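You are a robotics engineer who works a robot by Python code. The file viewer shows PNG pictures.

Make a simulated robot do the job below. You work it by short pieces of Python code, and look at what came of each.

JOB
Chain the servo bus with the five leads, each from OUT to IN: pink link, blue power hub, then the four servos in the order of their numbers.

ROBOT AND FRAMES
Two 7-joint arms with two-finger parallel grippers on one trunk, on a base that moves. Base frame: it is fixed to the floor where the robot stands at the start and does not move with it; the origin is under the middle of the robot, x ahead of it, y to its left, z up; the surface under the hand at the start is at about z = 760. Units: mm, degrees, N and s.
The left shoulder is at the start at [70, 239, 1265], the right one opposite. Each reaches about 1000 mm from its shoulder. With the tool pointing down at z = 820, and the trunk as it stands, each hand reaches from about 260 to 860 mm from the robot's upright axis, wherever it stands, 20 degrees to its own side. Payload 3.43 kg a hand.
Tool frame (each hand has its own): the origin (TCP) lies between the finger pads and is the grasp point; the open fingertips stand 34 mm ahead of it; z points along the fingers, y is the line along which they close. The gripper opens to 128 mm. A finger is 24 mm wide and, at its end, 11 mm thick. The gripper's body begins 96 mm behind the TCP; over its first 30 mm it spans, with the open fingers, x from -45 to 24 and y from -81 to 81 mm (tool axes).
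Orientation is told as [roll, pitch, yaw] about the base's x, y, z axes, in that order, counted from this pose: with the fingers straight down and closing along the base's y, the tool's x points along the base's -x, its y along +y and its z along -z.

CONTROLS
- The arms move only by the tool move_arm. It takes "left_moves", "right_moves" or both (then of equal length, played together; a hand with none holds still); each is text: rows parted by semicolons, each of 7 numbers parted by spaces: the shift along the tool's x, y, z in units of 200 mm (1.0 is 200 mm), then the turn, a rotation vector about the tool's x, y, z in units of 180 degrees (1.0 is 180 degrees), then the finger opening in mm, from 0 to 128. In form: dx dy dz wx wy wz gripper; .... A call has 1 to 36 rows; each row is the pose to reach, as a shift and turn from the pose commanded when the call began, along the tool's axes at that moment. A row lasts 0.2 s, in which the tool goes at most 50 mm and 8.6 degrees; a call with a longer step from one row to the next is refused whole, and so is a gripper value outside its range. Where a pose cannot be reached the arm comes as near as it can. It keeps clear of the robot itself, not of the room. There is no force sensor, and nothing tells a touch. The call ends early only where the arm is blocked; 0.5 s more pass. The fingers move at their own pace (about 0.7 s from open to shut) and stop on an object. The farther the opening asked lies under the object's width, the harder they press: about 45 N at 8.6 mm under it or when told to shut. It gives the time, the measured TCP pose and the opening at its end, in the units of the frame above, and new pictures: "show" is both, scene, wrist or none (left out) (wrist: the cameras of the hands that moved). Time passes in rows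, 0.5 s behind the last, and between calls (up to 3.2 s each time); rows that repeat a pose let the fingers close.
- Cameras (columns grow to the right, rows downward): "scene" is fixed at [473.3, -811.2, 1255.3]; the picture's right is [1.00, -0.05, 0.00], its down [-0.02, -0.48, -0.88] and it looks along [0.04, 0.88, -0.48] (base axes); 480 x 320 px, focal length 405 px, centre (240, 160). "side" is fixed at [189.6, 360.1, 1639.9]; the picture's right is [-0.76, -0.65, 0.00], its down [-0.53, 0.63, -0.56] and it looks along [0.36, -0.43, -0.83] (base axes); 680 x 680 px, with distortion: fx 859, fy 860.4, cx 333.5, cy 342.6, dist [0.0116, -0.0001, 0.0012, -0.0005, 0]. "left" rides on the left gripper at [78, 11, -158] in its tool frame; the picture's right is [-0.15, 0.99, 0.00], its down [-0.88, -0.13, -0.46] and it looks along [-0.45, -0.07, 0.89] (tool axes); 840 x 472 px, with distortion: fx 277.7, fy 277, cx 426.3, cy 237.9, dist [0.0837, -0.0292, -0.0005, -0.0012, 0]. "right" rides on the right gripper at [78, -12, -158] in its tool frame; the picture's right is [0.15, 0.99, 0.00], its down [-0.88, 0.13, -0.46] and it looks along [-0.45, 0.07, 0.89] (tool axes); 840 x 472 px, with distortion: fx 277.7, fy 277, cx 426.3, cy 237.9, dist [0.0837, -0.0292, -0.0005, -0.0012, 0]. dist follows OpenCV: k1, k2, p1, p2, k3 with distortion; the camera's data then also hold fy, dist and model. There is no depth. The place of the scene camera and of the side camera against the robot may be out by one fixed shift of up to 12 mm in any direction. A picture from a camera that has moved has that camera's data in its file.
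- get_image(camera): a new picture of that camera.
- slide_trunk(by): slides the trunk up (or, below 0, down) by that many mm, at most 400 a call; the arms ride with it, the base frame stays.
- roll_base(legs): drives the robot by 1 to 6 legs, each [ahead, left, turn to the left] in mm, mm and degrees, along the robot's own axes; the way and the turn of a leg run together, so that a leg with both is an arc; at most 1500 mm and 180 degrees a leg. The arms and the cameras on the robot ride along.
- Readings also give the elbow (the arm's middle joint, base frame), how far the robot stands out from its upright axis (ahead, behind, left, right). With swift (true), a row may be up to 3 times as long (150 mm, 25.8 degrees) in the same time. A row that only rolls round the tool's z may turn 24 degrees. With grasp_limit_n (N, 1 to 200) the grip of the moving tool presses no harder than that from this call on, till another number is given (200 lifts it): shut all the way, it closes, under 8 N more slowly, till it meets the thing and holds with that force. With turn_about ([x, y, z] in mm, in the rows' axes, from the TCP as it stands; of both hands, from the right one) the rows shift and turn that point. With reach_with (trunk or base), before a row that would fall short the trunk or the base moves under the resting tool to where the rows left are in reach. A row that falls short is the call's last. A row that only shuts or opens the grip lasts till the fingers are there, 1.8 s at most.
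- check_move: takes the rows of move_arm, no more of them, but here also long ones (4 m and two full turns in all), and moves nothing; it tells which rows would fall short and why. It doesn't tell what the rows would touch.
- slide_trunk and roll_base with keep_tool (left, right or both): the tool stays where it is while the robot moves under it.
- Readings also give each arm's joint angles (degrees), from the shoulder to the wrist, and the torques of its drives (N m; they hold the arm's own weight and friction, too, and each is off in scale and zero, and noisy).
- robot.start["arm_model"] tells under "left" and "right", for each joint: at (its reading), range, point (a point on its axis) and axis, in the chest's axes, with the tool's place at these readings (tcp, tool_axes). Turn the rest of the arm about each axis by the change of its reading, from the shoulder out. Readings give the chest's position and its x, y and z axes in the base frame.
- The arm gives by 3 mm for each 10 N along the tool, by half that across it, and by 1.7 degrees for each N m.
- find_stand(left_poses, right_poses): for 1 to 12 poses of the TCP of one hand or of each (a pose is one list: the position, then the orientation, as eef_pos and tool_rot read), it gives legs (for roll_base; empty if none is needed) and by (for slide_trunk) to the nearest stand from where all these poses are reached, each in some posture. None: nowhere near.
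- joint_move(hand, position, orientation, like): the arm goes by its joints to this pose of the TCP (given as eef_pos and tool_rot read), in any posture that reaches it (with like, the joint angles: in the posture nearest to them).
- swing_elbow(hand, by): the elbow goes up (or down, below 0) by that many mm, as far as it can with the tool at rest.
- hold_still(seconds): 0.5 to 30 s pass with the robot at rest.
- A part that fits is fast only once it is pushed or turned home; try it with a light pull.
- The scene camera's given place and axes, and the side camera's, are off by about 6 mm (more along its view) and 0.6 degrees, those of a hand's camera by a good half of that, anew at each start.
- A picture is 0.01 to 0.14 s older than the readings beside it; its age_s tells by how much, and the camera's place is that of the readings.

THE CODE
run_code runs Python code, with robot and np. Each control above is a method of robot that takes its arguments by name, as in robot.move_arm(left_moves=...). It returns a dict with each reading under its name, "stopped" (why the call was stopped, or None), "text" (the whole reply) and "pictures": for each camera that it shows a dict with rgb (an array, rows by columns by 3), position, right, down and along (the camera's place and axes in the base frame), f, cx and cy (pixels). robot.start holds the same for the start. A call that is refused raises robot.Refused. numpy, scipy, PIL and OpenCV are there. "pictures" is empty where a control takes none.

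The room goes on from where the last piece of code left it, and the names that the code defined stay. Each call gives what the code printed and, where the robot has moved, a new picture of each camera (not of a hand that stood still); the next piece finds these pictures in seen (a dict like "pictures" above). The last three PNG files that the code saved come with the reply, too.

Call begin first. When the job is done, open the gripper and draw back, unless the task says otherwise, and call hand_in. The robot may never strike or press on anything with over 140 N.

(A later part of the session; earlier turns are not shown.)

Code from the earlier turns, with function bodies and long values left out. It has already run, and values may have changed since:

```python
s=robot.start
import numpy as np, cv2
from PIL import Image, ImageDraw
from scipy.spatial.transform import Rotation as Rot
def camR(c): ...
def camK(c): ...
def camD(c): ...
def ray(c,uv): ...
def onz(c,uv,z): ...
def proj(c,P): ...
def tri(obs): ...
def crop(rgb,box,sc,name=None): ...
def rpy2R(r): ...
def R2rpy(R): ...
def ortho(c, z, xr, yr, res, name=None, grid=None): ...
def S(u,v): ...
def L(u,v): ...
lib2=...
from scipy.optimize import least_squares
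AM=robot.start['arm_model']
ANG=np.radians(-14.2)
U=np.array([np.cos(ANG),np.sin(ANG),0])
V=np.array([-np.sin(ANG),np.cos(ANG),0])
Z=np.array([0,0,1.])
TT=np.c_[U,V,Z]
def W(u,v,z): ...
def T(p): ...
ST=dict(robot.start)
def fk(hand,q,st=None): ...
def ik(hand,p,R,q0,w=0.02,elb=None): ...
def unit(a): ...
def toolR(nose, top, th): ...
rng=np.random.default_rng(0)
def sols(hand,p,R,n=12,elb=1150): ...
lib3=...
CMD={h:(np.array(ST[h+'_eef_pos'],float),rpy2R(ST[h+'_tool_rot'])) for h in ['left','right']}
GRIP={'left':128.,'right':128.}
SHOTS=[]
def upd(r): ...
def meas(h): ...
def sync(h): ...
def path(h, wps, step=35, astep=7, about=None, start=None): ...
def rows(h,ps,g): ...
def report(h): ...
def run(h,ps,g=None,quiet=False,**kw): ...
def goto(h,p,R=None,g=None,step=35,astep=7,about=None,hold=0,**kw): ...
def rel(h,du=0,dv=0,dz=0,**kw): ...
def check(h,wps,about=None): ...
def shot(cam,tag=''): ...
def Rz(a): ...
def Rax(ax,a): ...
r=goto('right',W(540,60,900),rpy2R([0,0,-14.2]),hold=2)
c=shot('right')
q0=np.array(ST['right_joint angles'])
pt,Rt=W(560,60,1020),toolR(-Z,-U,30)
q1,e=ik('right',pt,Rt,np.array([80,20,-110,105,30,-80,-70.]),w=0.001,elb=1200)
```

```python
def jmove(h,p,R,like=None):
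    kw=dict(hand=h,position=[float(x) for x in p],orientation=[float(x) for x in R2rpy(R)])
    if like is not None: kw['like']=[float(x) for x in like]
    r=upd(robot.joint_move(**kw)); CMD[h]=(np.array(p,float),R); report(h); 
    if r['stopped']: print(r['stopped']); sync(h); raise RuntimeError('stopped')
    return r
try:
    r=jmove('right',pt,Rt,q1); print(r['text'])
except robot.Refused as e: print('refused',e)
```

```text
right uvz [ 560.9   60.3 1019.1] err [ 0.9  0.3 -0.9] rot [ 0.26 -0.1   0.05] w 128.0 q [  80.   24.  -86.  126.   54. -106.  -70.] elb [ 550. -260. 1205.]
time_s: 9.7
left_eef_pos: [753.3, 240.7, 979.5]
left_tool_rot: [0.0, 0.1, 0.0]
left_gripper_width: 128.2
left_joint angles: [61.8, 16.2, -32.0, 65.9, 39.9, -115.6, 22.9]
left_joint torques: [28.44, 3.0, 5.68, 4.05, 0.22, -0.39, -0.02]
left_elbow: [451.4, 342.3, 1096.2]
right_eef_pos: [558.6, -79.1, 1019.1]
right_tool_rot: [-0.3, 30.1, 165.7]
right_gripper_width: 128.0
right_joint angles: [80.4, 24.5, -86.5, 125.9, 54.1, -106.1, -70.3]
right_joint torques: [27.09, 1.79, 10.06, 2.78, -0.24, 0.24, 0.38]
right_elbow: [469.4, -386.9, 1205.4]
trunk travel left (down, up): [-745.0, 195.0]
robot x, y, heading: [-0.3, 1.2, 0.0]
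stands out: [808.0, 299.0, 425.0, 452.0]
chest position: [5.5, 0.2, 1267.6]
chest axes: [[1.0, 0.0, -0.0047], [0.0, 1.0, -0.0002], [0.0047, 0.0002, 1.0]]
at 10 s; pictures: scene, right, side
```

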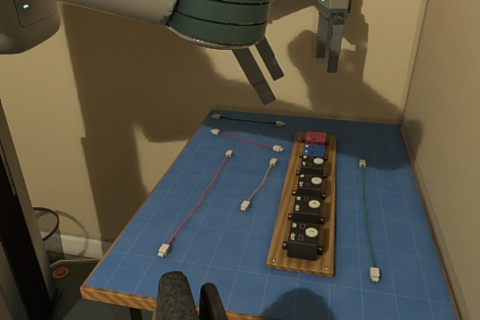

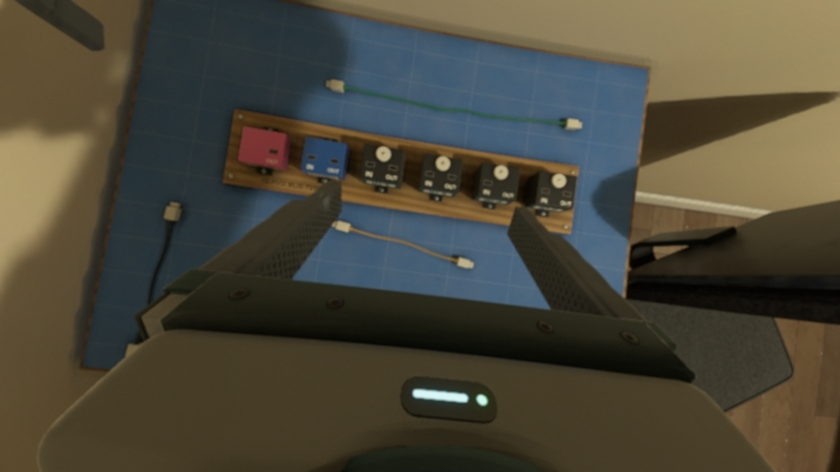

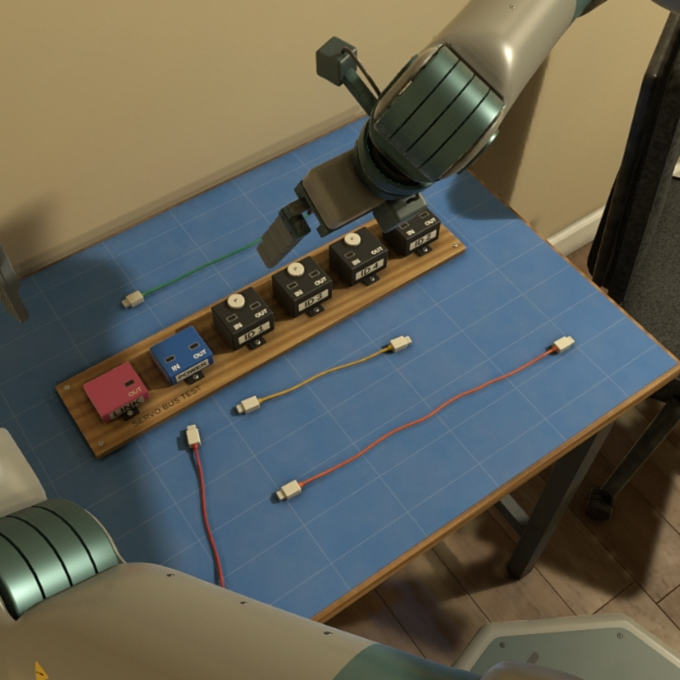

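```python
shot('right','cal')
for v in [60,150,240]:
    goto('right',W(640,v,872),toolR(-Z,-U,30),hold=2); c=shot('right','cal')
crop(c['rgb'],(250,60,610,280),4,'a.png')
crop(SHOTS[-3]['rgb'],(250,60,610,280),4,'b.png')
```

```text
right uvz [640.6  60.  872.4] err [ 0.6 -0.   0.4] rot [-0.26 -0.    0.15] w 128.0 q [ 72.  26. -96. 107.  40. -87. -79.] elb [ 534. -275. 1140.]
right uvz [640.2 151.6 871.6] err [ 0.2  1.6 -0.4] rot [-0.17 -0.    0.1 ] w 128.0 q [ 72.  14. -95.  96.  42. -88. -79.] elb [ 536. -186. 1132.]
right uvz [638.1 240.8 870.7] err [-1.9  0.8 -1.3] rot [-0.26 -0.    0.05] w 128.0 q [ 72.   2. -94.  81.  43. -87. -82.] elb [ 516.  -93. 1130.]
at 14 s; pictures: scene, right, side, a.png, b.png
```

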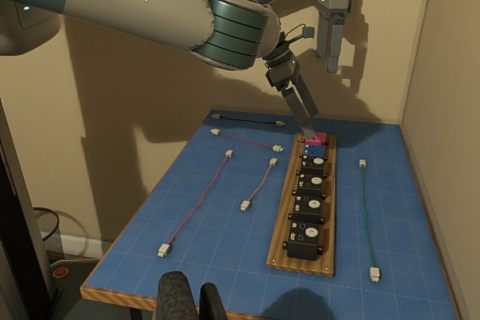

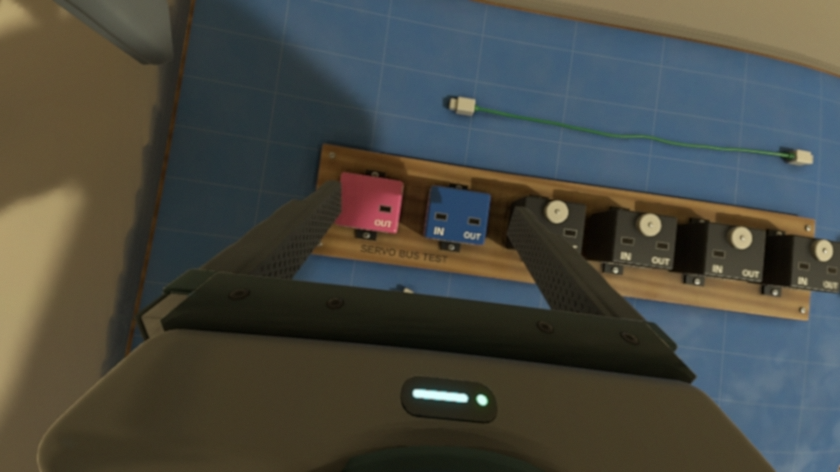

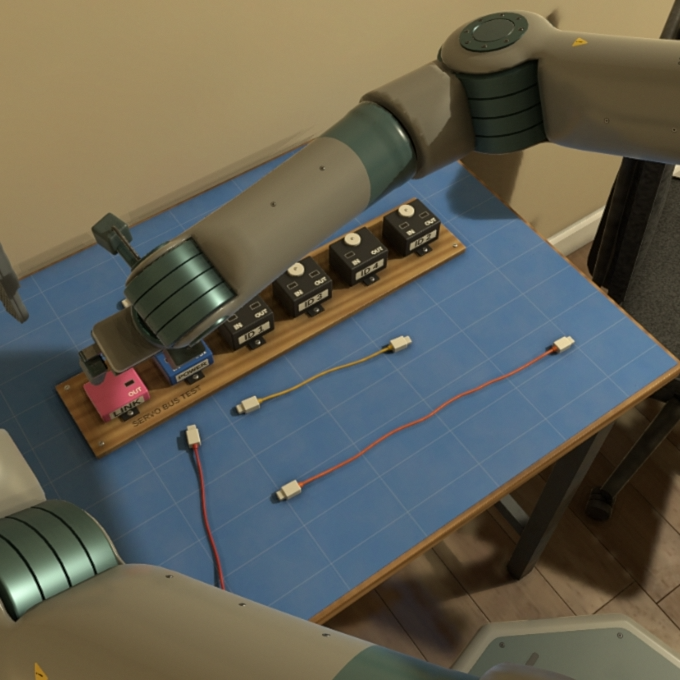

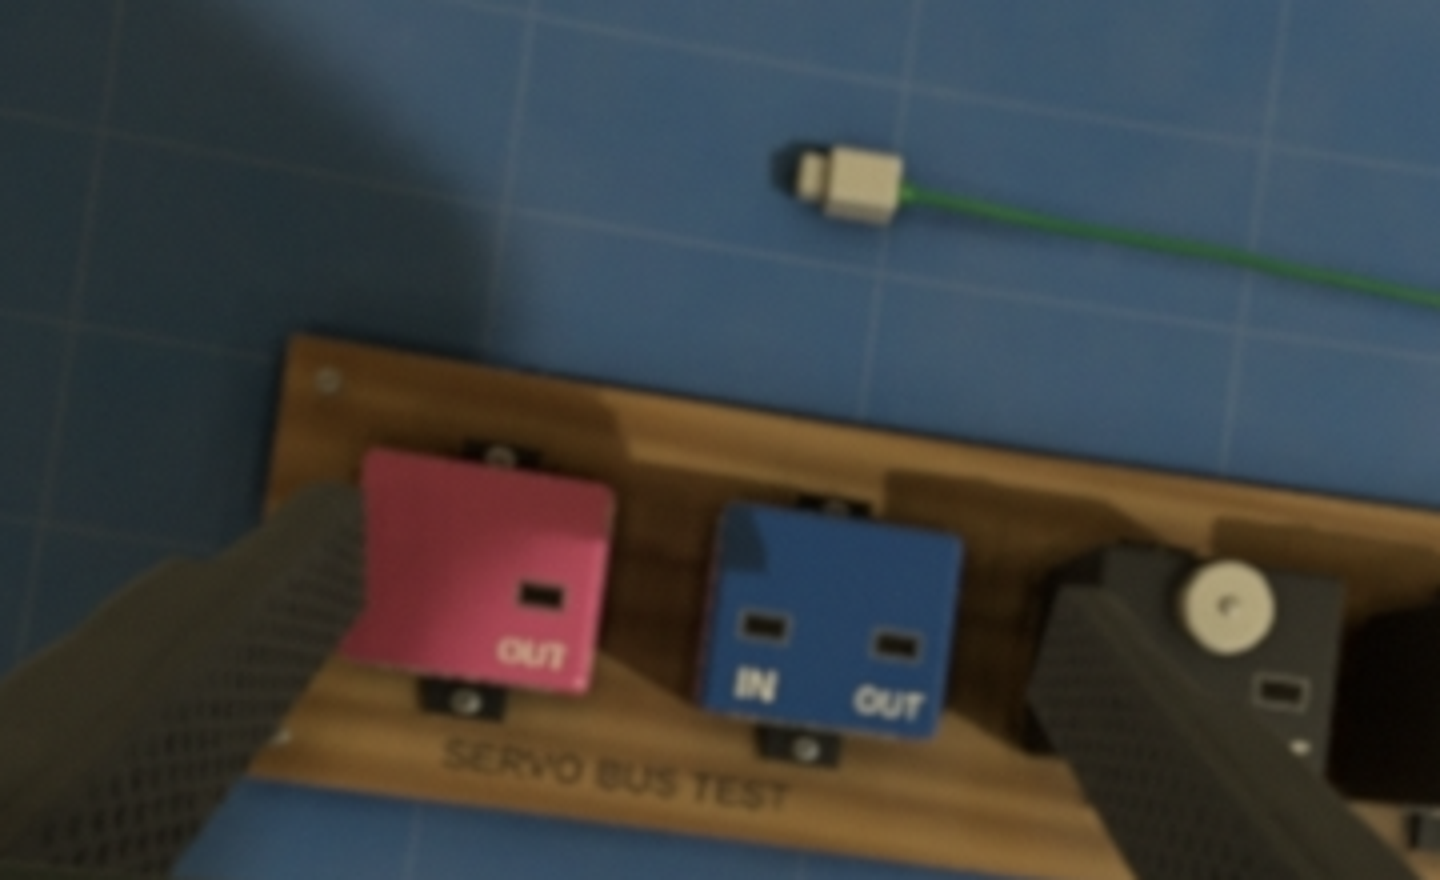

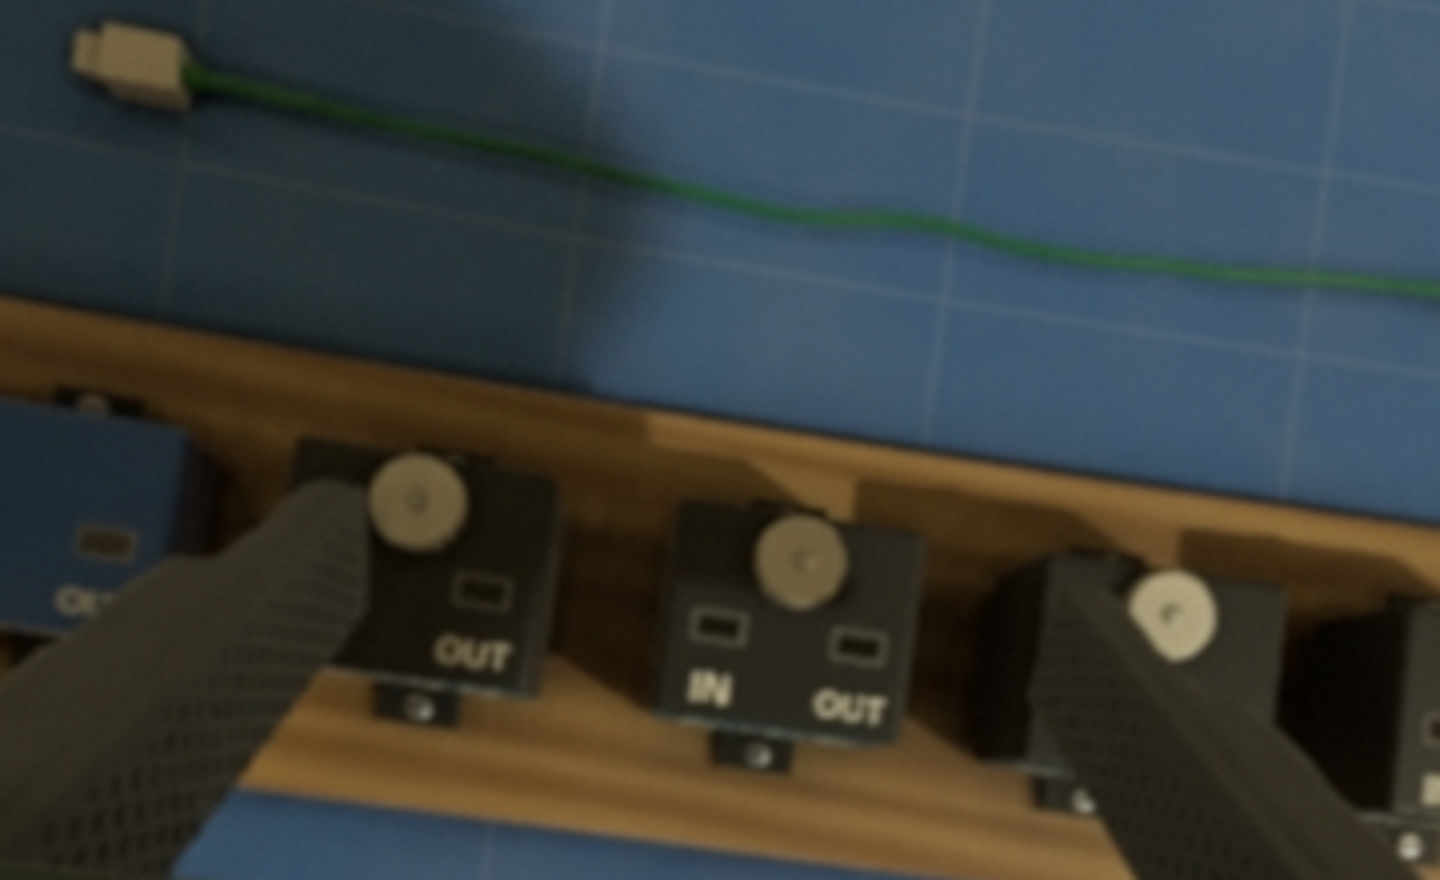

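```python
def pose(yaw,tilt): return Rz(yaw)@toolR(-Z,-U,tilt)
for (u,v,z,yaw,tilt) in [(610,240,865,0,50),(615,130,868,0,50),(615,20,868,0,50),(615,-80,868,0,50),(640,-100,875,0,30),(640,-30,875,0,30)]:
    goto('right',W(u,v,z),pose(yaw,tilt),hold=2); c=shot('right','cal')
```

```text
right uvz [609.3 240.7 864.4] err [-0.7  0.7 -0.6] rot [-0.26  0.1   0.09] w 128.0 q [  70.   -1. -105.   89.   23.  -96.  -67.] elb [ 505.  -75. 1110.]
right uvz [613.1 129.8 866. ] err [-1.9 -0.2 -2. ] rot [-0.26  0.2   0.09] w 128.0 q [  71.   13. -107.  106.   20.  -98.  -65.] elb [ 523. -181. 1114.]
right uvz [615.2  17.5 867.8] err [ 0.2 -2.5 -0.2] rot [-0.26  0.2   0.09] w 128.0 q [  72.   28. -111.  119.   16.  -96.  -63.] elb [ 528. -289. 1135.]
right uvz [613.6 -81.2 867.2] err [-1.4 -1.2 -0.8] rot [-0.26  0.2   0.09] w 128.0 q [  73.   41. -115.  127.   10.  -91.  -64.] elb [ 506. -385. 1150.]
right uvz [ 640.6 -100.4  874.5] err [ 0.6 -0.4 -0.5] rot [-0.09  0.1   0.25] w 128.0 q [  82.   46. -111.  120.   39.  -74.  -77.] elb [ 502. -415. 1207.]
right uvz [641.2 -29.1 874.6] err [ 1.2  0.9 -0.4] rot [-0.35  0.1   0.1 ] w 128.0 q [  81.   36. -109.  116.   42.  -78.  -74.] elb [ 530. -349. 1195.]
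at 23 s; pictures: scene, right, side
```

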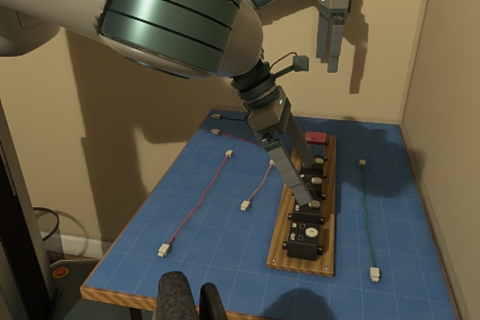

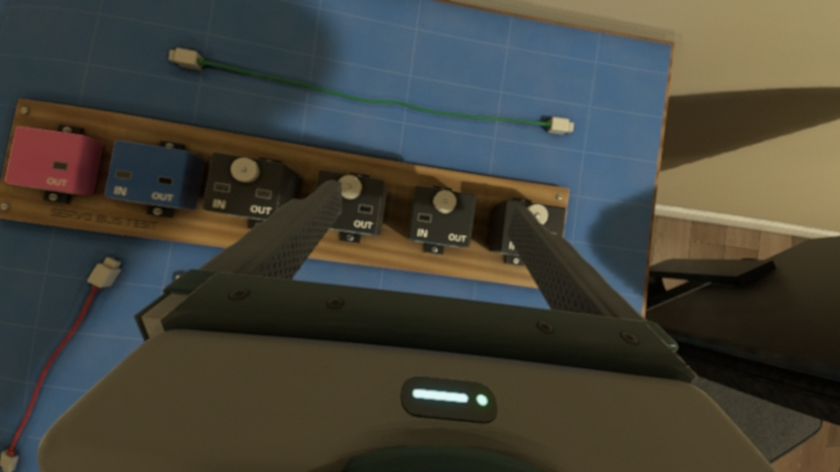

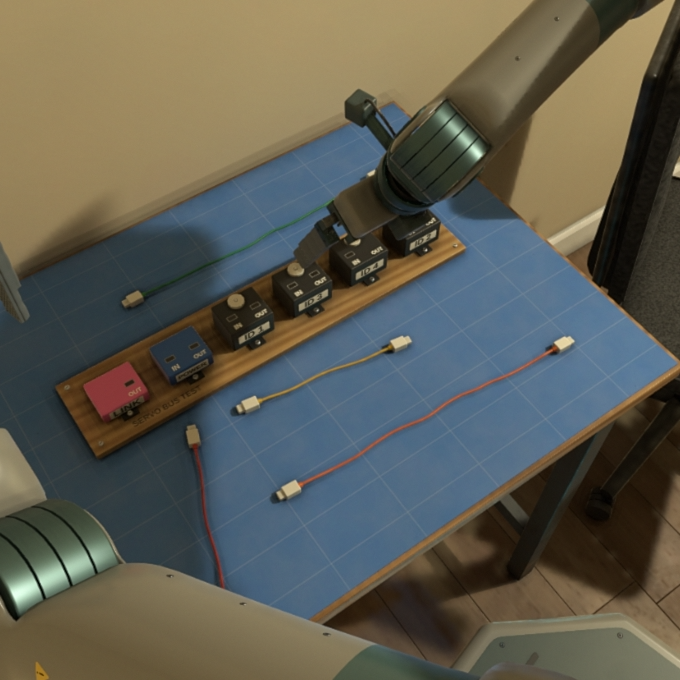

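```python
for (u,v,z,yaw,tilt) in [(600,60,890,-45,10),(580,160,870,-90,0),(560,190,850,-90,-30),(560,150,880,-90,20),(580,130,900,0,10),(560,130,890,45,10),(560,100,880,70,0)]:
    goto('right',W(u,v,z),pose(yaw,tilt),hold=2); c=shot('right','cal')
crop(SHOTS[-5]['rgb'],(250,40,610,280),4,'a.png')
```

```text
right uvz [600.8  60.6 889.5] err [ 0.8  0.6 -0.5] rot [-0.14  0.28 -0.05] w 128.0 q [ 77.  22. -94.  99.  70. -90. -43.] elb [ 545. -243. 1167.]
right uvz [581.8 160.  871.7] err [1.8 0.  1.7] rot [ 0.   0.3 -0.1] w 128.0 q [ 70.  13. -85.  87.  71. -89.  -2.] elb [ 530. -177. 1124.]
right uvz [559.3 190.4 850.2] err [-0.7  0.4  0.2] rot [-0.1   0.17 -0.  ] w 128.0 q [ 58.  23. -78.  98.  64. -63.  -5.] elb [ 496. -264. 1058.]
right uvz [559.4 150.4 879. ] err [-0.6  0.4 -1. ] rot [-0.2  0.  -0.1] w 128.0 q [  75.    3.  -93.   78.   76. -103.    0.] elb [ 528. -105. 1152.]
right uvz [580.6 129.8 899.2] err [ 0.6 -0.2 -0.8] rot [-0.   0.2  0.2] w 128.0 q [ 81.  17. -99.  99.  70. -82. -80.] elb [ 551. -205. 1196.]
right uvz [560.4 129.7 889.1] err [ 0.4 -0.3 -0.9] rot [-0.07  0.35  0.23] w 128.0 q [  83.   20. -103.  104.   71.  -71. -123.] elb [ 550. -228. 1206.]
right uvz [560.7  99.8 880.1] err [ 0.7 -0.2  0.1] rot [-0.03 -0.09 -0.  ] w 128.0 q [  85.   20. -106.  100.   82.  -73. -154.] elb [ 552. -225. 1216.]
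at 38 s; pictures: scene, right, side, a.png
```

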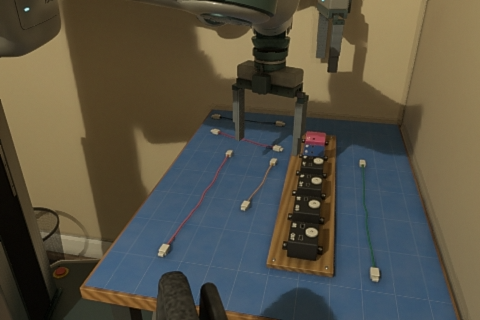

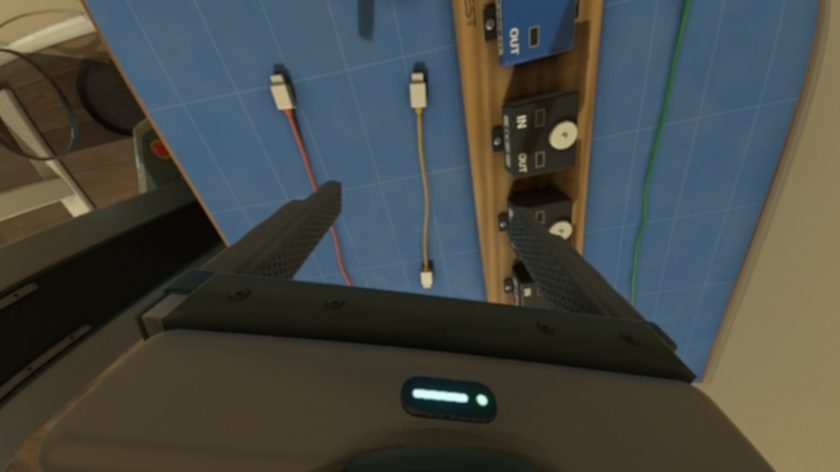

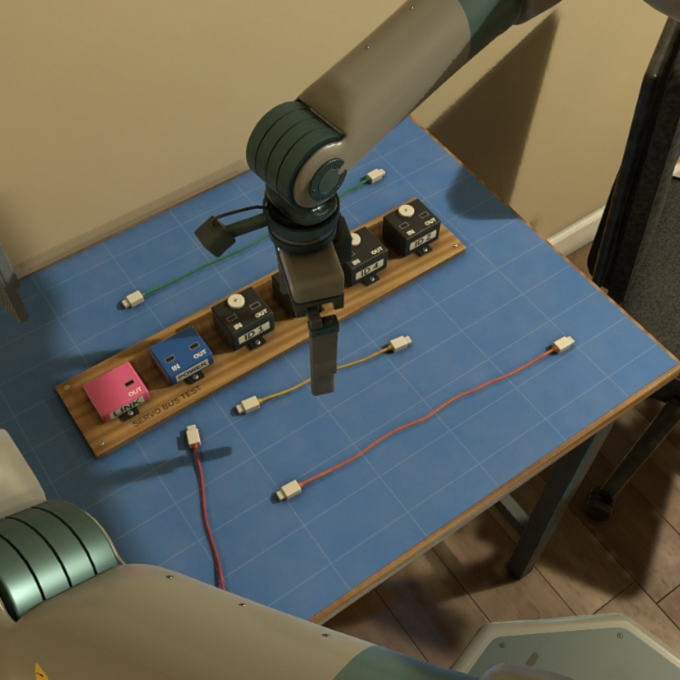

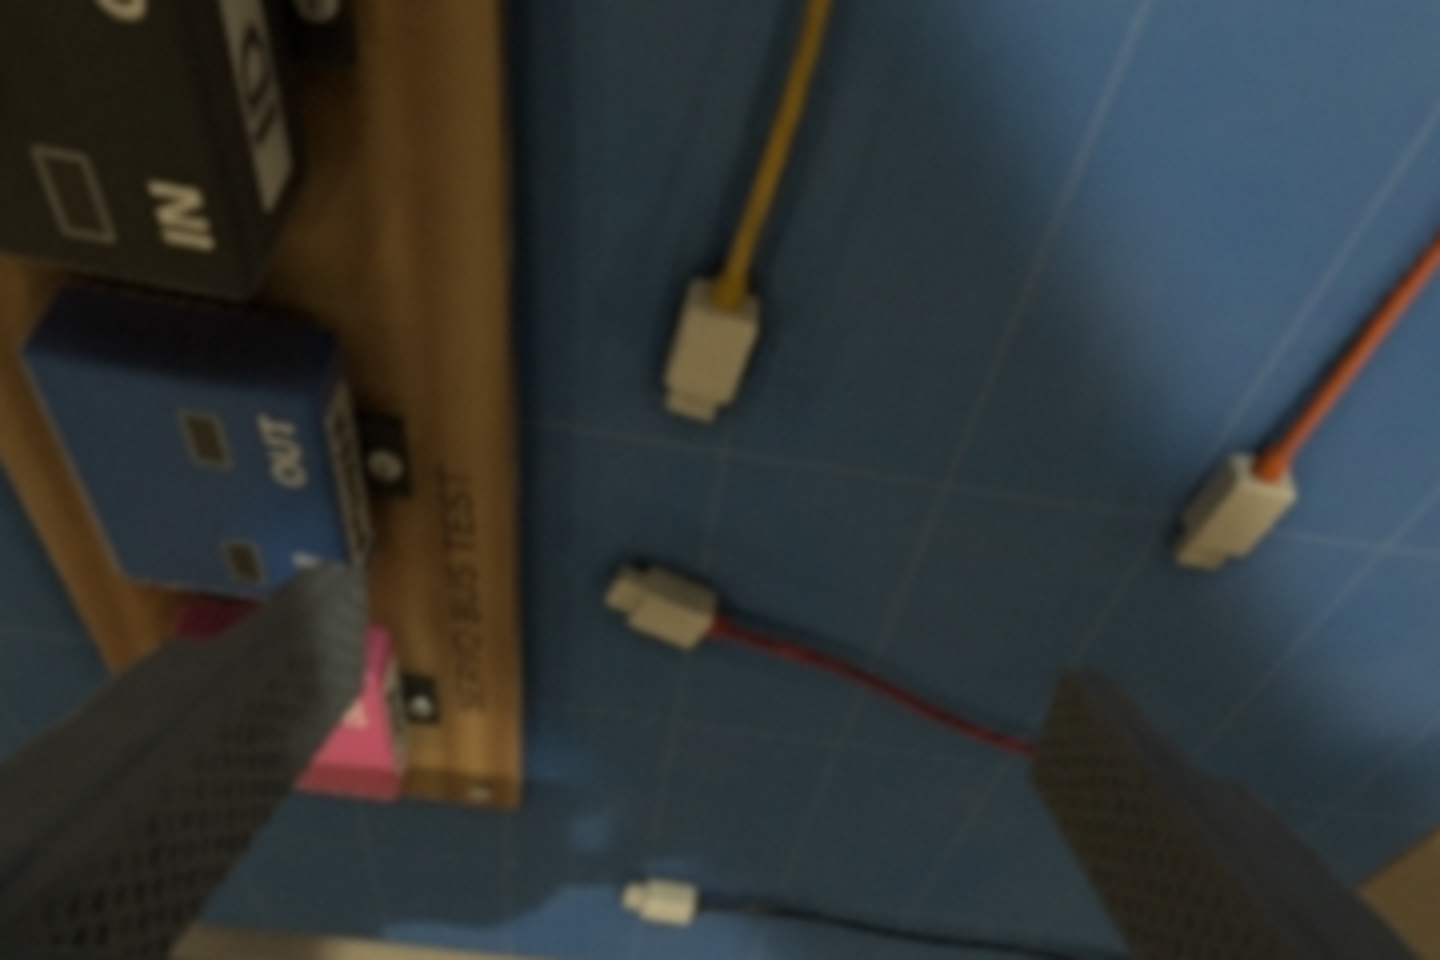

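```python
lib4=r'''
def rect(c,z,ur,vr,res,uvmap=False):
    us=np.arange(ur[1],ur[0]-1e-6,-res); vs=np.arange(vr[1],vr[0]-1e-6,-res)
    X,Y=np.meshgrid(us,vs,indexing='ij')
    P=np.c_[X.ravel(),Y.ravel(),np.full(X.size,z)]@TT.T
    uv=proj(c,P)
    Q=(P-c['position'])@camR(c).T
    bad=(Q[:,2]<10)|(np.hypot(Q[:,0],Q[:,1])>1.65*Q[:,2]); uv[bad]=-100
    uv=uv.reshape(X.shape+(2,)).astype(np.float32)
    im=cv2.remap(c['rgb'],uv[...,0],uv[...,1],cv2.INTER_CUBIC)
    return (im,uv) if uvmap else im
def showrect(c,z,ur,vr,res,grid,name=None,gain=1):
    im=Image.fromarray(np.clip(rect(c,z,ur,vr,res)*float(gain),0,255).astype(np.uint8)); d=ImageDraw.Draw(im)
    for x in np.arange(np.ceil(ur[0]/grid)*grid,ur[1],grid):
        b=(ur[1]-x)/res; d.text((2,b-5),'%d'%x,fill='yellow')
        for y in np.arange(np.ceil(vr[0]/grid)*grid,vr[1],grid):
            a=(vr[1]-y)/res; d.line([(a-1,b),(a+1,b)],fill='yellow');d.line([(a,b-1),(a,b+1)],fill='yellow')
    for y in np.arange(np.ceil(vr[0]/grid)*grid,vr[1],grid):
        a=(vr[1]-y)/res; d.text((a-8,2),'%d'%y,fill='yellow')
    if name: im.save(name)
    return im
def stack(ims,name,horiz=False):
    ims=[i if isinstance(i,Image.Image) else Image.fromarray(i) for i in ims]
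    if horiz: o=Image.new('RGB',(sum(i.width for i in ims),max(i.height for i in ims)))
    else: o=Image.new('RGB',(max(i.width for i in ims),sum(i.height for i in ims)))
    k=0
    for i in ims:
        o.paste(i,(k,0) if horiz else (0,k)); k+=i.width if horiz else i.height
    o.save(name); return o
'''
open('lib4.py','w').write(lib4); exec(lib4)
for c in SHOTS: print(c['id'],T(c['position']).round(1),(c['tR'].T@(c['position']-c['tp'])).round(2),(camR(c)@c['tR']).round(4).ravel())
stack([showrect(SHOTS[4],797,(610,710),(80,360),0.2,10),showrect(SHOTS[2],808,(610,710),(-180,100),0.2,10)],'a.png')
showrect(SHOTS[1],760,(320,900),(-290,500),0.6,50,'b.png')
```

```text
0 [ 462.3   48.  1061.3] [  78.17  -11.31 -159.63] [ 0.15  0.99  0.   -0.88  0.13 -0.46 -0.45  0.06  0.89]
1 [ 546.9   69.5 1196.8] [  76.93   -9.94 -160.75] [ 0.15  0.99  0.   -0.88  0.13 -0.46 -0.45  0.07  0.89]
2 [ 627.6   71.6 1051.9] [  78.58  -10.9  -161.96] [ 0.15  0.99 -0.   -0.88  0.13 -0.46 -0.45  0.07  0.89]
3 [ 626.4  161.7 1048.5] [  76.53   -9.61 -160.12] [ 0.15  0.99  0.   -0.88  0.13 -0.45 -0.45  0.07  0.89]
4 [ 625.3  252.6 1048.3] [  77.76  -11.03 -160.24] [ 0.15  0.99 -0.   -0.88  0.13 -0.46 -0.45  0.07  0.89]
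5 [ 536.9  252.6 1026.2] [  77.23  -11.31 -159.57] [ 0.15  0.99  0.   -0.88  0.13 -0.46 -0.45  0.07  0.89]
6 [ 541.6  142.5 1029. ] [  78.4   -12.13 -159.85] [ 0.15  0.99  0.   -0.88  0.13 -0.45 -0.45  0.07  0.89]
7 [ 542.6   29.7 1030.9] [  77.77  -11.55 -160.75] [ 0.15  0.99  0.   -0.88  0.13 -0.46 -0.45  0.07  0.89]
8 [ 542.2  -69.7 1029.3] [  77.79  -10.82 -159.17] [ 0.15  0.99  0.   -0.88  0.13 -0.45 -0.45  0.07  0.89]
9 [ 627.7  -87.9 1050.7] [  76.74  -12.32 -159.15] [ 0.15  0.99 -0.   -0.88  0.13 -0.46 -0.45  0.07  0.89]
10 [ 628.2  -17.1 1051.7] [  77.04  -10.92 -160.07] [ 0.15  0.99  0.   -0.88  0.13 -0.46 -0.45  0.07  0.89]
11 [ 642.3   32.8 1059.1] [  77.48   -8.81 -158.69] [ 0.15  0.99  0.   -0.88  0.13 -0.46 -0.45  0.07  0.89]
12 [ 592.5   82.8 1030.3] [  77.22   -9.98 -158.65] [ 0.15  0.99  0.   -0.88  0.13 -0.46 -0.45  0.07  0.89]
13 [570.1  44.  949.5] [  77.41  -10.55 -159.1 ] [ 0.15  0.99  0.   -0.88  0.13 -0.45 -0.45  0.07  0.89]
14 [ 571.1  131.7 1056.4] [  78.78  -11.78 -160.04] [ 0.15  0.99 -0.   -0.88  0.13 -0.46 -0.45  0.07  0.89]
15 [ 629.3  140.6 1071.7] [  77.43  -10.62 -161.68] [ 0.14  0.99 -0.   -0.88  0.13 -0.46 -0.45  0.07  0.89]
16 [ 586.7  171.5 1058.5] [  75.97  -11.31 -158.83] [ 0.14  0.99 -0.   -0.88  0.13 -0.45 -0.45  0.07  0.89]
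17 [ 574.6  174.1 1039.7] [  74.56  -12.06 -159.62] [ 0.15  0.99  0.   -0.88  0.13 -0.45 -0.45  0.07  0.89]
at 38 s; pictures: a.png, b.png
```

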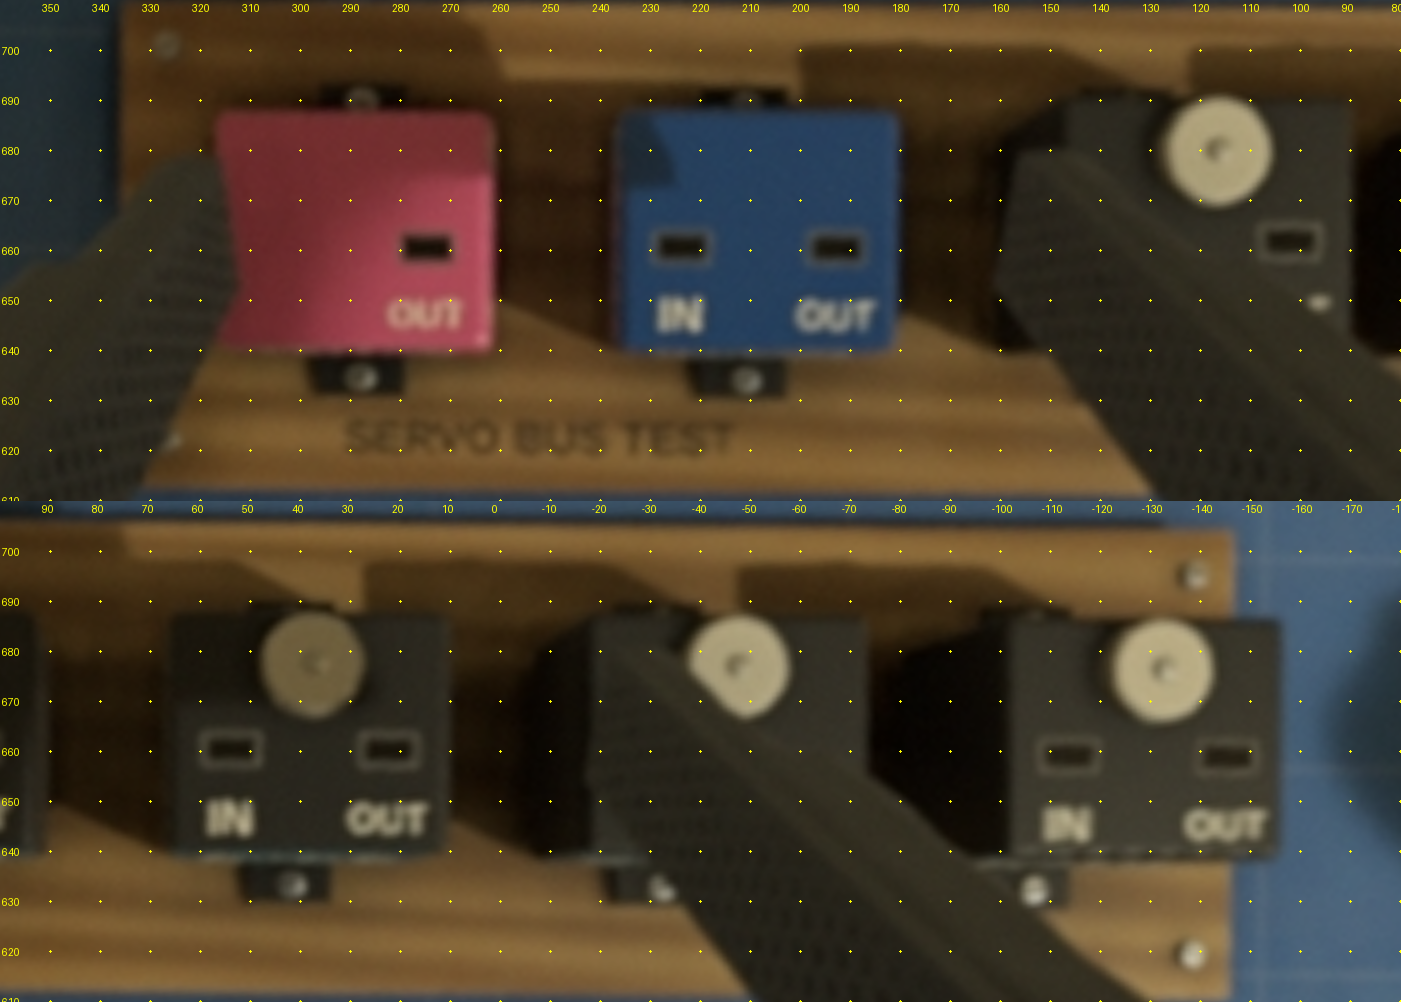

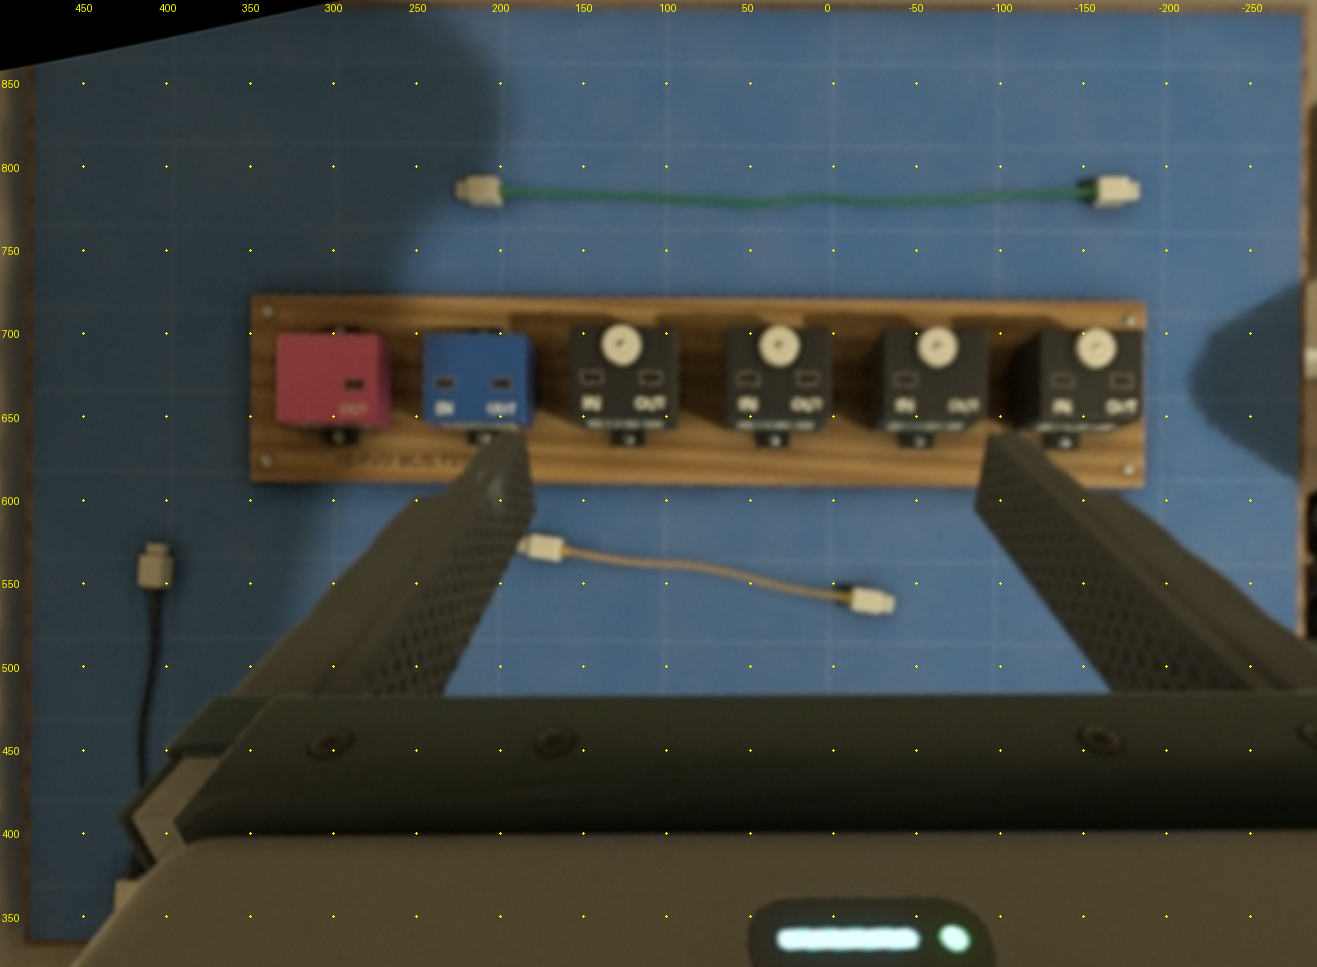

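```python
lib5=r'''
from scipy.ndimage import gaussian_filter
from scipy.sparse import lil_matrix
RES=0.25
def gray(a): return a.astype(np.float32)@np.array([0.45,0.45,0.1],np.float32)
def hp(a,s=3.0,res=RES):
    g=np.log(gray(a)+12); return (g-gaussian_filter(g,s/res)).astype(np.float32)
def gmask(c):
    m=np.zeros(c['rgb'].shape[:2],np.uint8)
    if c.get('cam')=='right':
        cv2.fillPoly(m,[np.array([(0,472),(130,310),(190,262),(640,305),(700,365),(840,472)])],1)
        w=c.get('w',128)
        for sg in(-1,1):
            pts=[(x,sg*(w/2+y),z) for x in(-13,13) for y,z in((-0.5,35),(12,35),(-0.5,-96),(22,-96),(20,0))]
            Q=(np.array(pts)-HE[0])@HE[1].T
            uv=proj(dict(c,position=np.zeros(3),right=[1,0,0],down=[0,1,0],along=[0,0,1]),Q)
            cv2.fillConvexPoly(m,cv2.convexHull(uv.astype(np.int32)),1)
    return m
def peak(r):
    i,j=np.unravel_index(np.argmax(r),r.shape)
    if i in(0,r.shape[0]-1) or j in(0,r.shape[1]-1): return None
    di=0.5*(r[i-1,j]-r[i+1,j])/(r[i-1,j]-2*r[i,j]+r[i+1,j]); dj=0.5*(r[i,j-1]-r[i,j+1])/(r[i,j-1]-2*r[i,j]+r[i,j+1])
    return i+di,j+dj,r[i,j]
def match(c,name,srch,mask=None):
    L=LM[name]; u,v,z=L['p']; t=TP[L['t']]; hu=(t.shape[0]-1)/2*RES; hv=(t.shape[1]-1)/2*RES
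    pad=4
    im,uv=rect(c,z,(u-hu-srch-pad,u+hu+srch+pad),(v-hv-srch-pad,v+hv+srch+pad),RES,True)
    k=int(round((pad+srch)/RES)); core=uv[k:-k,k:-k]; H,Wd=c['rgb'].shape[:2]
    if core.min()<2 or core[...,0].max()>Wd-3 or core[...,1].max()>H-3: return None
    if mask is not None and mask[core[...,1].astype(int),core[...,0].astype(int)].mean()>0.02: return None
    k=int(round(pad/RES)); g=hp(im)[k:-k,k:-k]
    pk=peak(cv2.matchTemplate(g,t,cv2.TM_CCOEFF_NORMED))
    if pk is None: return None
    return proj(c,W(u+srch-pk[0]*RES,v+srch-pk[1]*RES,z)),pk[2]
def tmpl(c,p,hu,hv):
    im=rect(c,p[2],(p[0]-hu-4,p[0]+hu+4),(p[1]-hv-4,p[1]+hv+4),RES); k=int(4/RES)
    return hp(im)[k:-k,k:-k].copy()
def withpose(c,p,R):
    d=dict(c); d['position']=np.array(p); d['right'],d['down'],d['along']=R; return d
'''
open('lib5.py','w').write(lib5); exec(lib5)
HE=[np.mean([c['tR'].T@(c['position']-c['tp']) for c in SHOTS],0),Rot.from_matrix([camR(c)@c['tR'] for c in SHOTS]).mean().as_matrix()]
print(HE)
LM={};TP={}
devs={'L':(290,797),'P':(208.5,797),'1':(123,808),'3':(37.3,808),'4':(-46,808),'2':(-130.5,808)}
for d,(v,z) in devs.items():
    u=660+(v-37)*0.004
    for io,sg in(('in',1),('out',-1)):
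        if d=='L' and io=='in': continue
        LM[d+io]=dict(p=np.array([u,v+sg*15.7,z]),t='sock'+(d if d in 'LP' else 'S'))
        LM[d+io+'T']=dict(p=np.array([u-13.7,v+sg*15.7,z]),t=io)
def sym(t): return ((t+t[::-1]+t[:,::-1]+t[::-1,::-1])/4).astype(np.float32)
TP['sockL']=sym(tmpl(SHOTS[4],(660.6,274.8,797),6,8)); TP['sockP']=sym(tmpl(SHOTS[4],(660.6,223.8,797),6,8)); TP['sockS']=sym(tmpl(SHOTS[2],(660.4,53.6,808),6,8))
TP['in']=tmpl(SHOTS[2],(646.7,53.6,808),5.5,7); TP['out']=tmpl(SHOTS[2],(646.7,22.2,808),5.5,9.5)
LM['txt1']=dict(p=np.array([617,283,772.]),t='txt1'); LM['txt2']=dict(p=np.array([617,232,772.]),t='txt2')
for k in('txt1','txt2'): TP[k]=tmpl(SHOTS[4],LM[k]['p'],4,14)
x=np.arange(-14,14.01,RES); g=np.exp(-x**2/2/0.9**2); cr=np.maximum(g[:,None],g[None,:]); TP['x']=(cr-gaussian_filter(cr,3/RES)).astype(np.float32)
for i,u in enumerate(np.arange(369,870,49.3)):
    for j,v in enumerate(np.arange(-196,400,98.7)):
        if 600<u<740 and -200<v<360: continue
        LM['g%d_%d'%(i,j)]=dict(p=np.array([u+v*0.006-1.5,v-(u-660)*0.006,760.]),t='x')
c=SHOTS[12]; im=Image.fromarray(c['rgb']).resize((1680,944)); d=ImageDraw.Draw(im); m=gmask(c)
for k,L in LM.items():
    r=match(c,k,6,m)
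    if r: d.ellipse([*(r[0]*2-3),*(r[0]*2+4)],outline='red' if r[1]<0.5 else 'lime'); d.text(tuple(r[0]*2+5),'%s %.2f'%(k,r[1]))
for cc in cv2.findContours(m,cv2.RETR_EXTERNAL,cv2.CHAIN_APPROX_SIMPLE)[0]: d.line([tuple(p) for p in cc[:,0]*2],fill='red')
im.save('a.png')
```

```text
[array([  77.32,  -10.94, -159.88]), array([[ 0.15,  0.99,  0.  ],
       [-0.88,  0.13, -0.46],
       [-0.45,  0.07,  0.89]])]
at 38 s; pictures: a.png
```

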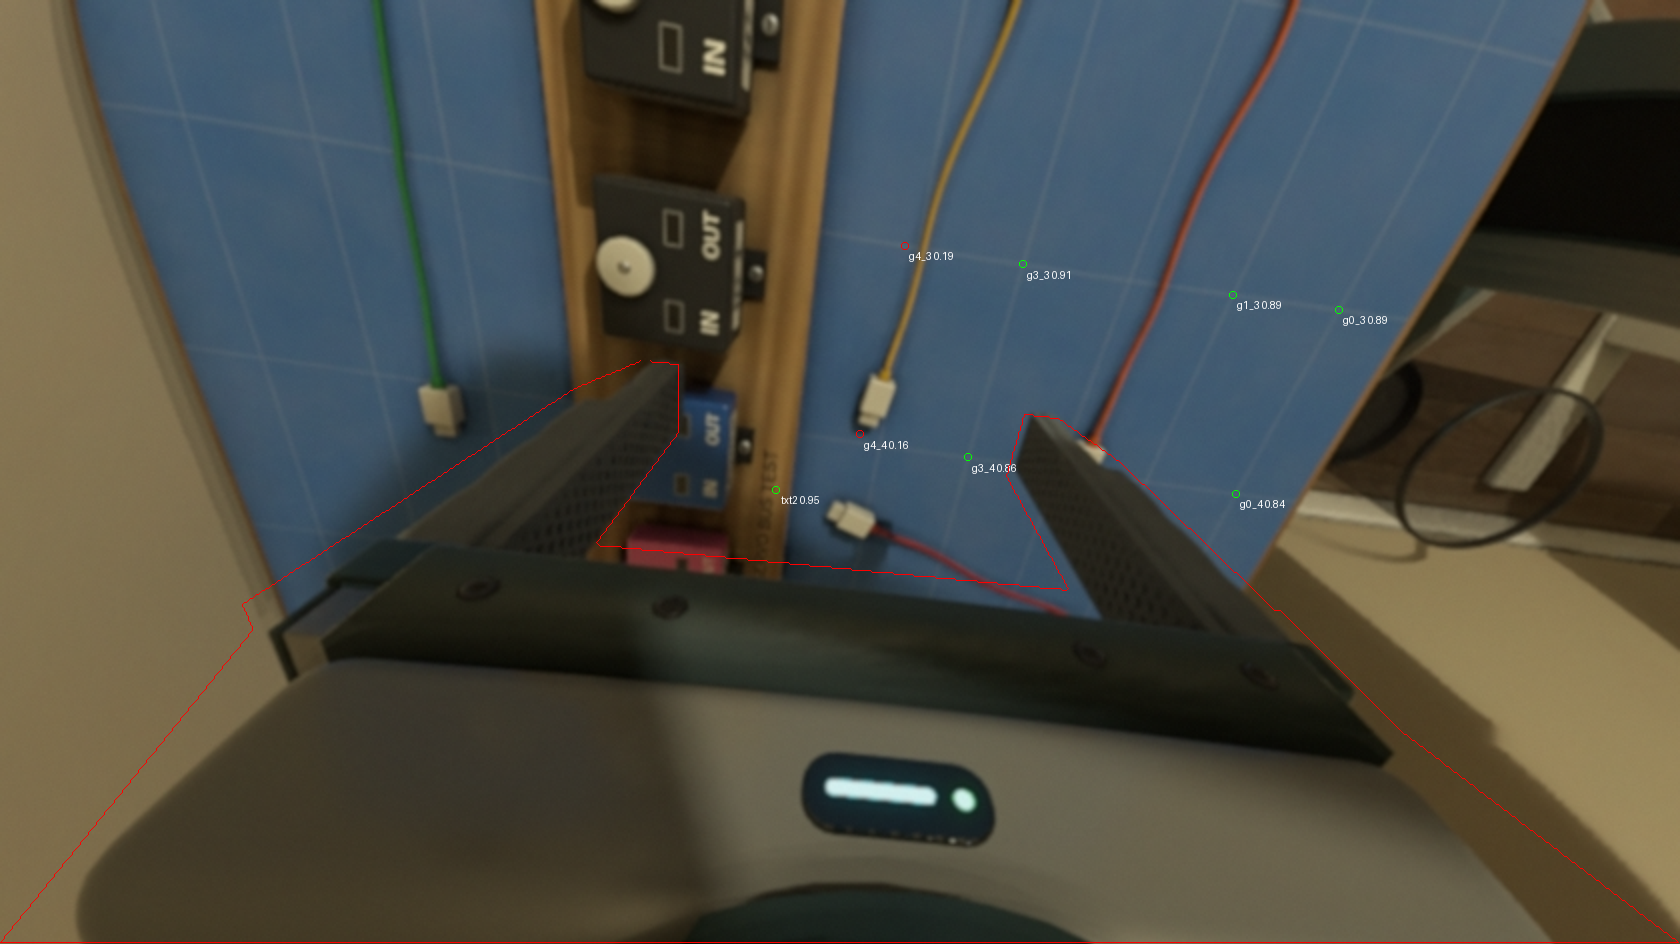

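```python
lib6=r'''
def campose(c,he=None,d=None):
    he=he or HE; p,R=c['tp'],c['tR']
    if d is not None: p=p+d[:3]; R=Rot.from_rotvec(d[3:]).as_matrix()@R
    return withpose(c,p+R@he[0],he[1]@R.T)
def zgroup(k):
    if k[0]=='g': return 'tab'
    if k[:3]=='txt': return 'board'
    return k[0] if k[0] in 'LP' else 'S'
def collect(c,srch,thr=0.6):
    m=gmask(c); o={}
    for k in LM:
        r=match(c,k,srch,m)
        if r and r[1]>thr: o[k]=r[0]
    return o
'''
open('lib6.py','w').write(lib6); exec(lib6)
HE0=[HE[0].copy(),HE[1].copy()]
CAL=[c for c in SHOTS if c['cam']=='right']
DEV={c['id']:np.zeros(6) for c in CAL}
def ba(OBS):
    global HE
    keys=[k for k in LM if sum(k in o for o in OBS.values())>=2]
    zg=['tab','board','L','P','S']; z0=[np.mean([LM[k]['p'][2] for k in LM if zgroup(k)==g]) for g in zg]
    n=len(CAL)
    x0=np.r_[HE[0]-HE0[0],Rot.from_matrix(HE[1]@HE0[1].T).as_rotvec()*200,z0,np.concatenate([DEV[c['id']]*[1,1,1,200,200,200] for c in CAL]),np.concatenate([LM[k]['p'][:2] for k in keys])]
    zi=np.array([zg.index(zgroup(k)) for k in keys])
    ob=[([i for i,k in enumerate(keys) if k in OBS[c['id']]],np.array([OBS[c['id']][k] for k in keys if k in OBS[c['id']]]).reshape(-1,2)) for c in CAL]
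    def un(x):
        he=[HE0[0]+x[:3],Rot.from_rotvec(x[3:6]/200).as_matrix()@HE0[1]]
        D=x[11:11+6*n].reshape(n,6)/[1,1,1,200,200,200]
        P=np.c_[x[11+6*n:].reshape(-1,2),x[6:11][zi]]
        return he,D,P
    def f(x):
        he,D,P=un(x); r=[]
        for c,d,(ii,uv) in zip(CAL,D,ob):
            if len(ii): r.append(((proj(campose(c,he,d),P[ii]@TT.T)-uv)/0.25).ravel())
        r.append((D/[.8,.8,.8,.002,.002,.002]).ravel()); r.append(x[:3]/4); r.append(x[3:6]/200/0.01)
        return np.concatenate(r)
    r=least_squares(f,x0,loss='soft_l1',f_scale=1.5,max_nfev=40)
    he,D,P=un(r.x); HE=he
    for c,d in zip(CAL,D): DEV[c['id']]=d
    for k in LM: LM[k]['p'][2]=r.x[6+zg.index(zgroup(k))]
    for k,p in zip(keys,P): LM[k]['p']=p.copy()
    no=sum(len(o[0]) for o in ob)*2
    e=r.fun[:no]*0.25
    cov=np.linalg.inv(r.jac.T@r.jac)
    print('obs',no//2,'med err',np.median(np.abs(e)),'rms',e.std(),'he',HE[0],np.degrees(r.x[3:6]/200),'z',r.x[6:11],'sd',np.sqrt(np.diag(cov))[:11])
    return keys
import time;t0=time.time()
for srch,thr in[(11,0.7),(5,0.7),(2.5,0.65)]:
    OBS={c['id']:collect(campose(c,HE,DEV[c['id']]),srch,thr) for c in CAL}
    print([len(o) for o in OBS.values()],time.time()-t0)
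    keys=ba(OBS)
for k in keys:
    if k[0]!='g': print(k,LM[k]['p'],sum(k in o for o in OBS.values()))
```

```text
[15, 29, 33, 36, 37, 31, 31, 30, 28, 25, 29, 25, 20, 11, 20, 32, 25, 19] 25.726562976837158
obs 469 med err 0.046934390894435296 rms 0.10236472962917235 he [  76.3   -11.91 -164.97] [ 0.13  0.15 -0.1 ] z [759.84 770.23 788.27 792.1  806.16] sd [0.37 0.31 0.74 0.13 0.13 0.26 0.79 0.79 0.8  0.76 0.75]
[19, 29, 32, 36, 39, 30, 30, 30, 29, 26, 30, 23, 20, 12, 19, 32, 23, 19] 62.69799780845642
obs 478 med err 0.04715997309940434 rms 0.10168648672763556 he [  76.29  -11.86 -164.94] [ 0.13  0.15 -0.09] z [759.85 770.2  788.19 792.09 806.12] sd [0.37 0.31 0.74 0.13 0.13 0.25 0.8  0.8  0.79 0.77 0.75]
[19, 35, 33, 36, 39, 37, 33, 35, 32, 27, 30, 25, 20, 13, 19, 33, 23, 19] 85.91496849060059
obs 508 med err 0.05070188118596519 rms 0.11717780494020967 he [  76.3   -11.84 -164.92] [ 0.13  0.16 -0.09] z [759.78 770.15 788.14 792.05 806.08] sd [0.37 0.31 0.74 0.13 0.13 0.25 0.79 0.79 0.78 0.77 0.75]
Lout [658.76 278.14 788.14] 8
LoutT [645.18 277.97 788.14] 5
Pin [658.33 225.25 792.05] 11
PinT [644.33 224.94 792.05] 11
Pout [658.08 193.24 792.05] 13
PoutT [644.28 193.05 792.05] 15
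1in [657.53 140.34 806.08] 11
1inT [643.51 140.02 806.08] 12
1out [657.26 108.34 806.08] 12
1outT [643.49 108.16 806.08] 13
3in [656.79  55.4  806.08] 12
3inT [642.78  55.13 806.08] 11
3out [656.49  23.34 806.08] 9
3outT [642.77  23.24 806.08] 10
4in [656.01 -29.55 806.08] 10
4inT [642.05 -29.8  806.08] 11
4outT [642.05 -61.69 806.08] 10
2in [ 655.29 -114.63  806.08] 9
2inT [ 641.34 -114.76  806.08] 10
2out [ 654.95 -146.6   806.08] 9
2outT [ 641.29 -146.69  806.08] 7
txt1 [613.52 285.85 770.15] 8
txt2 [613.42 234.11 770.15] 11
at 38 s; pictures: none, as the robot has not moved
```

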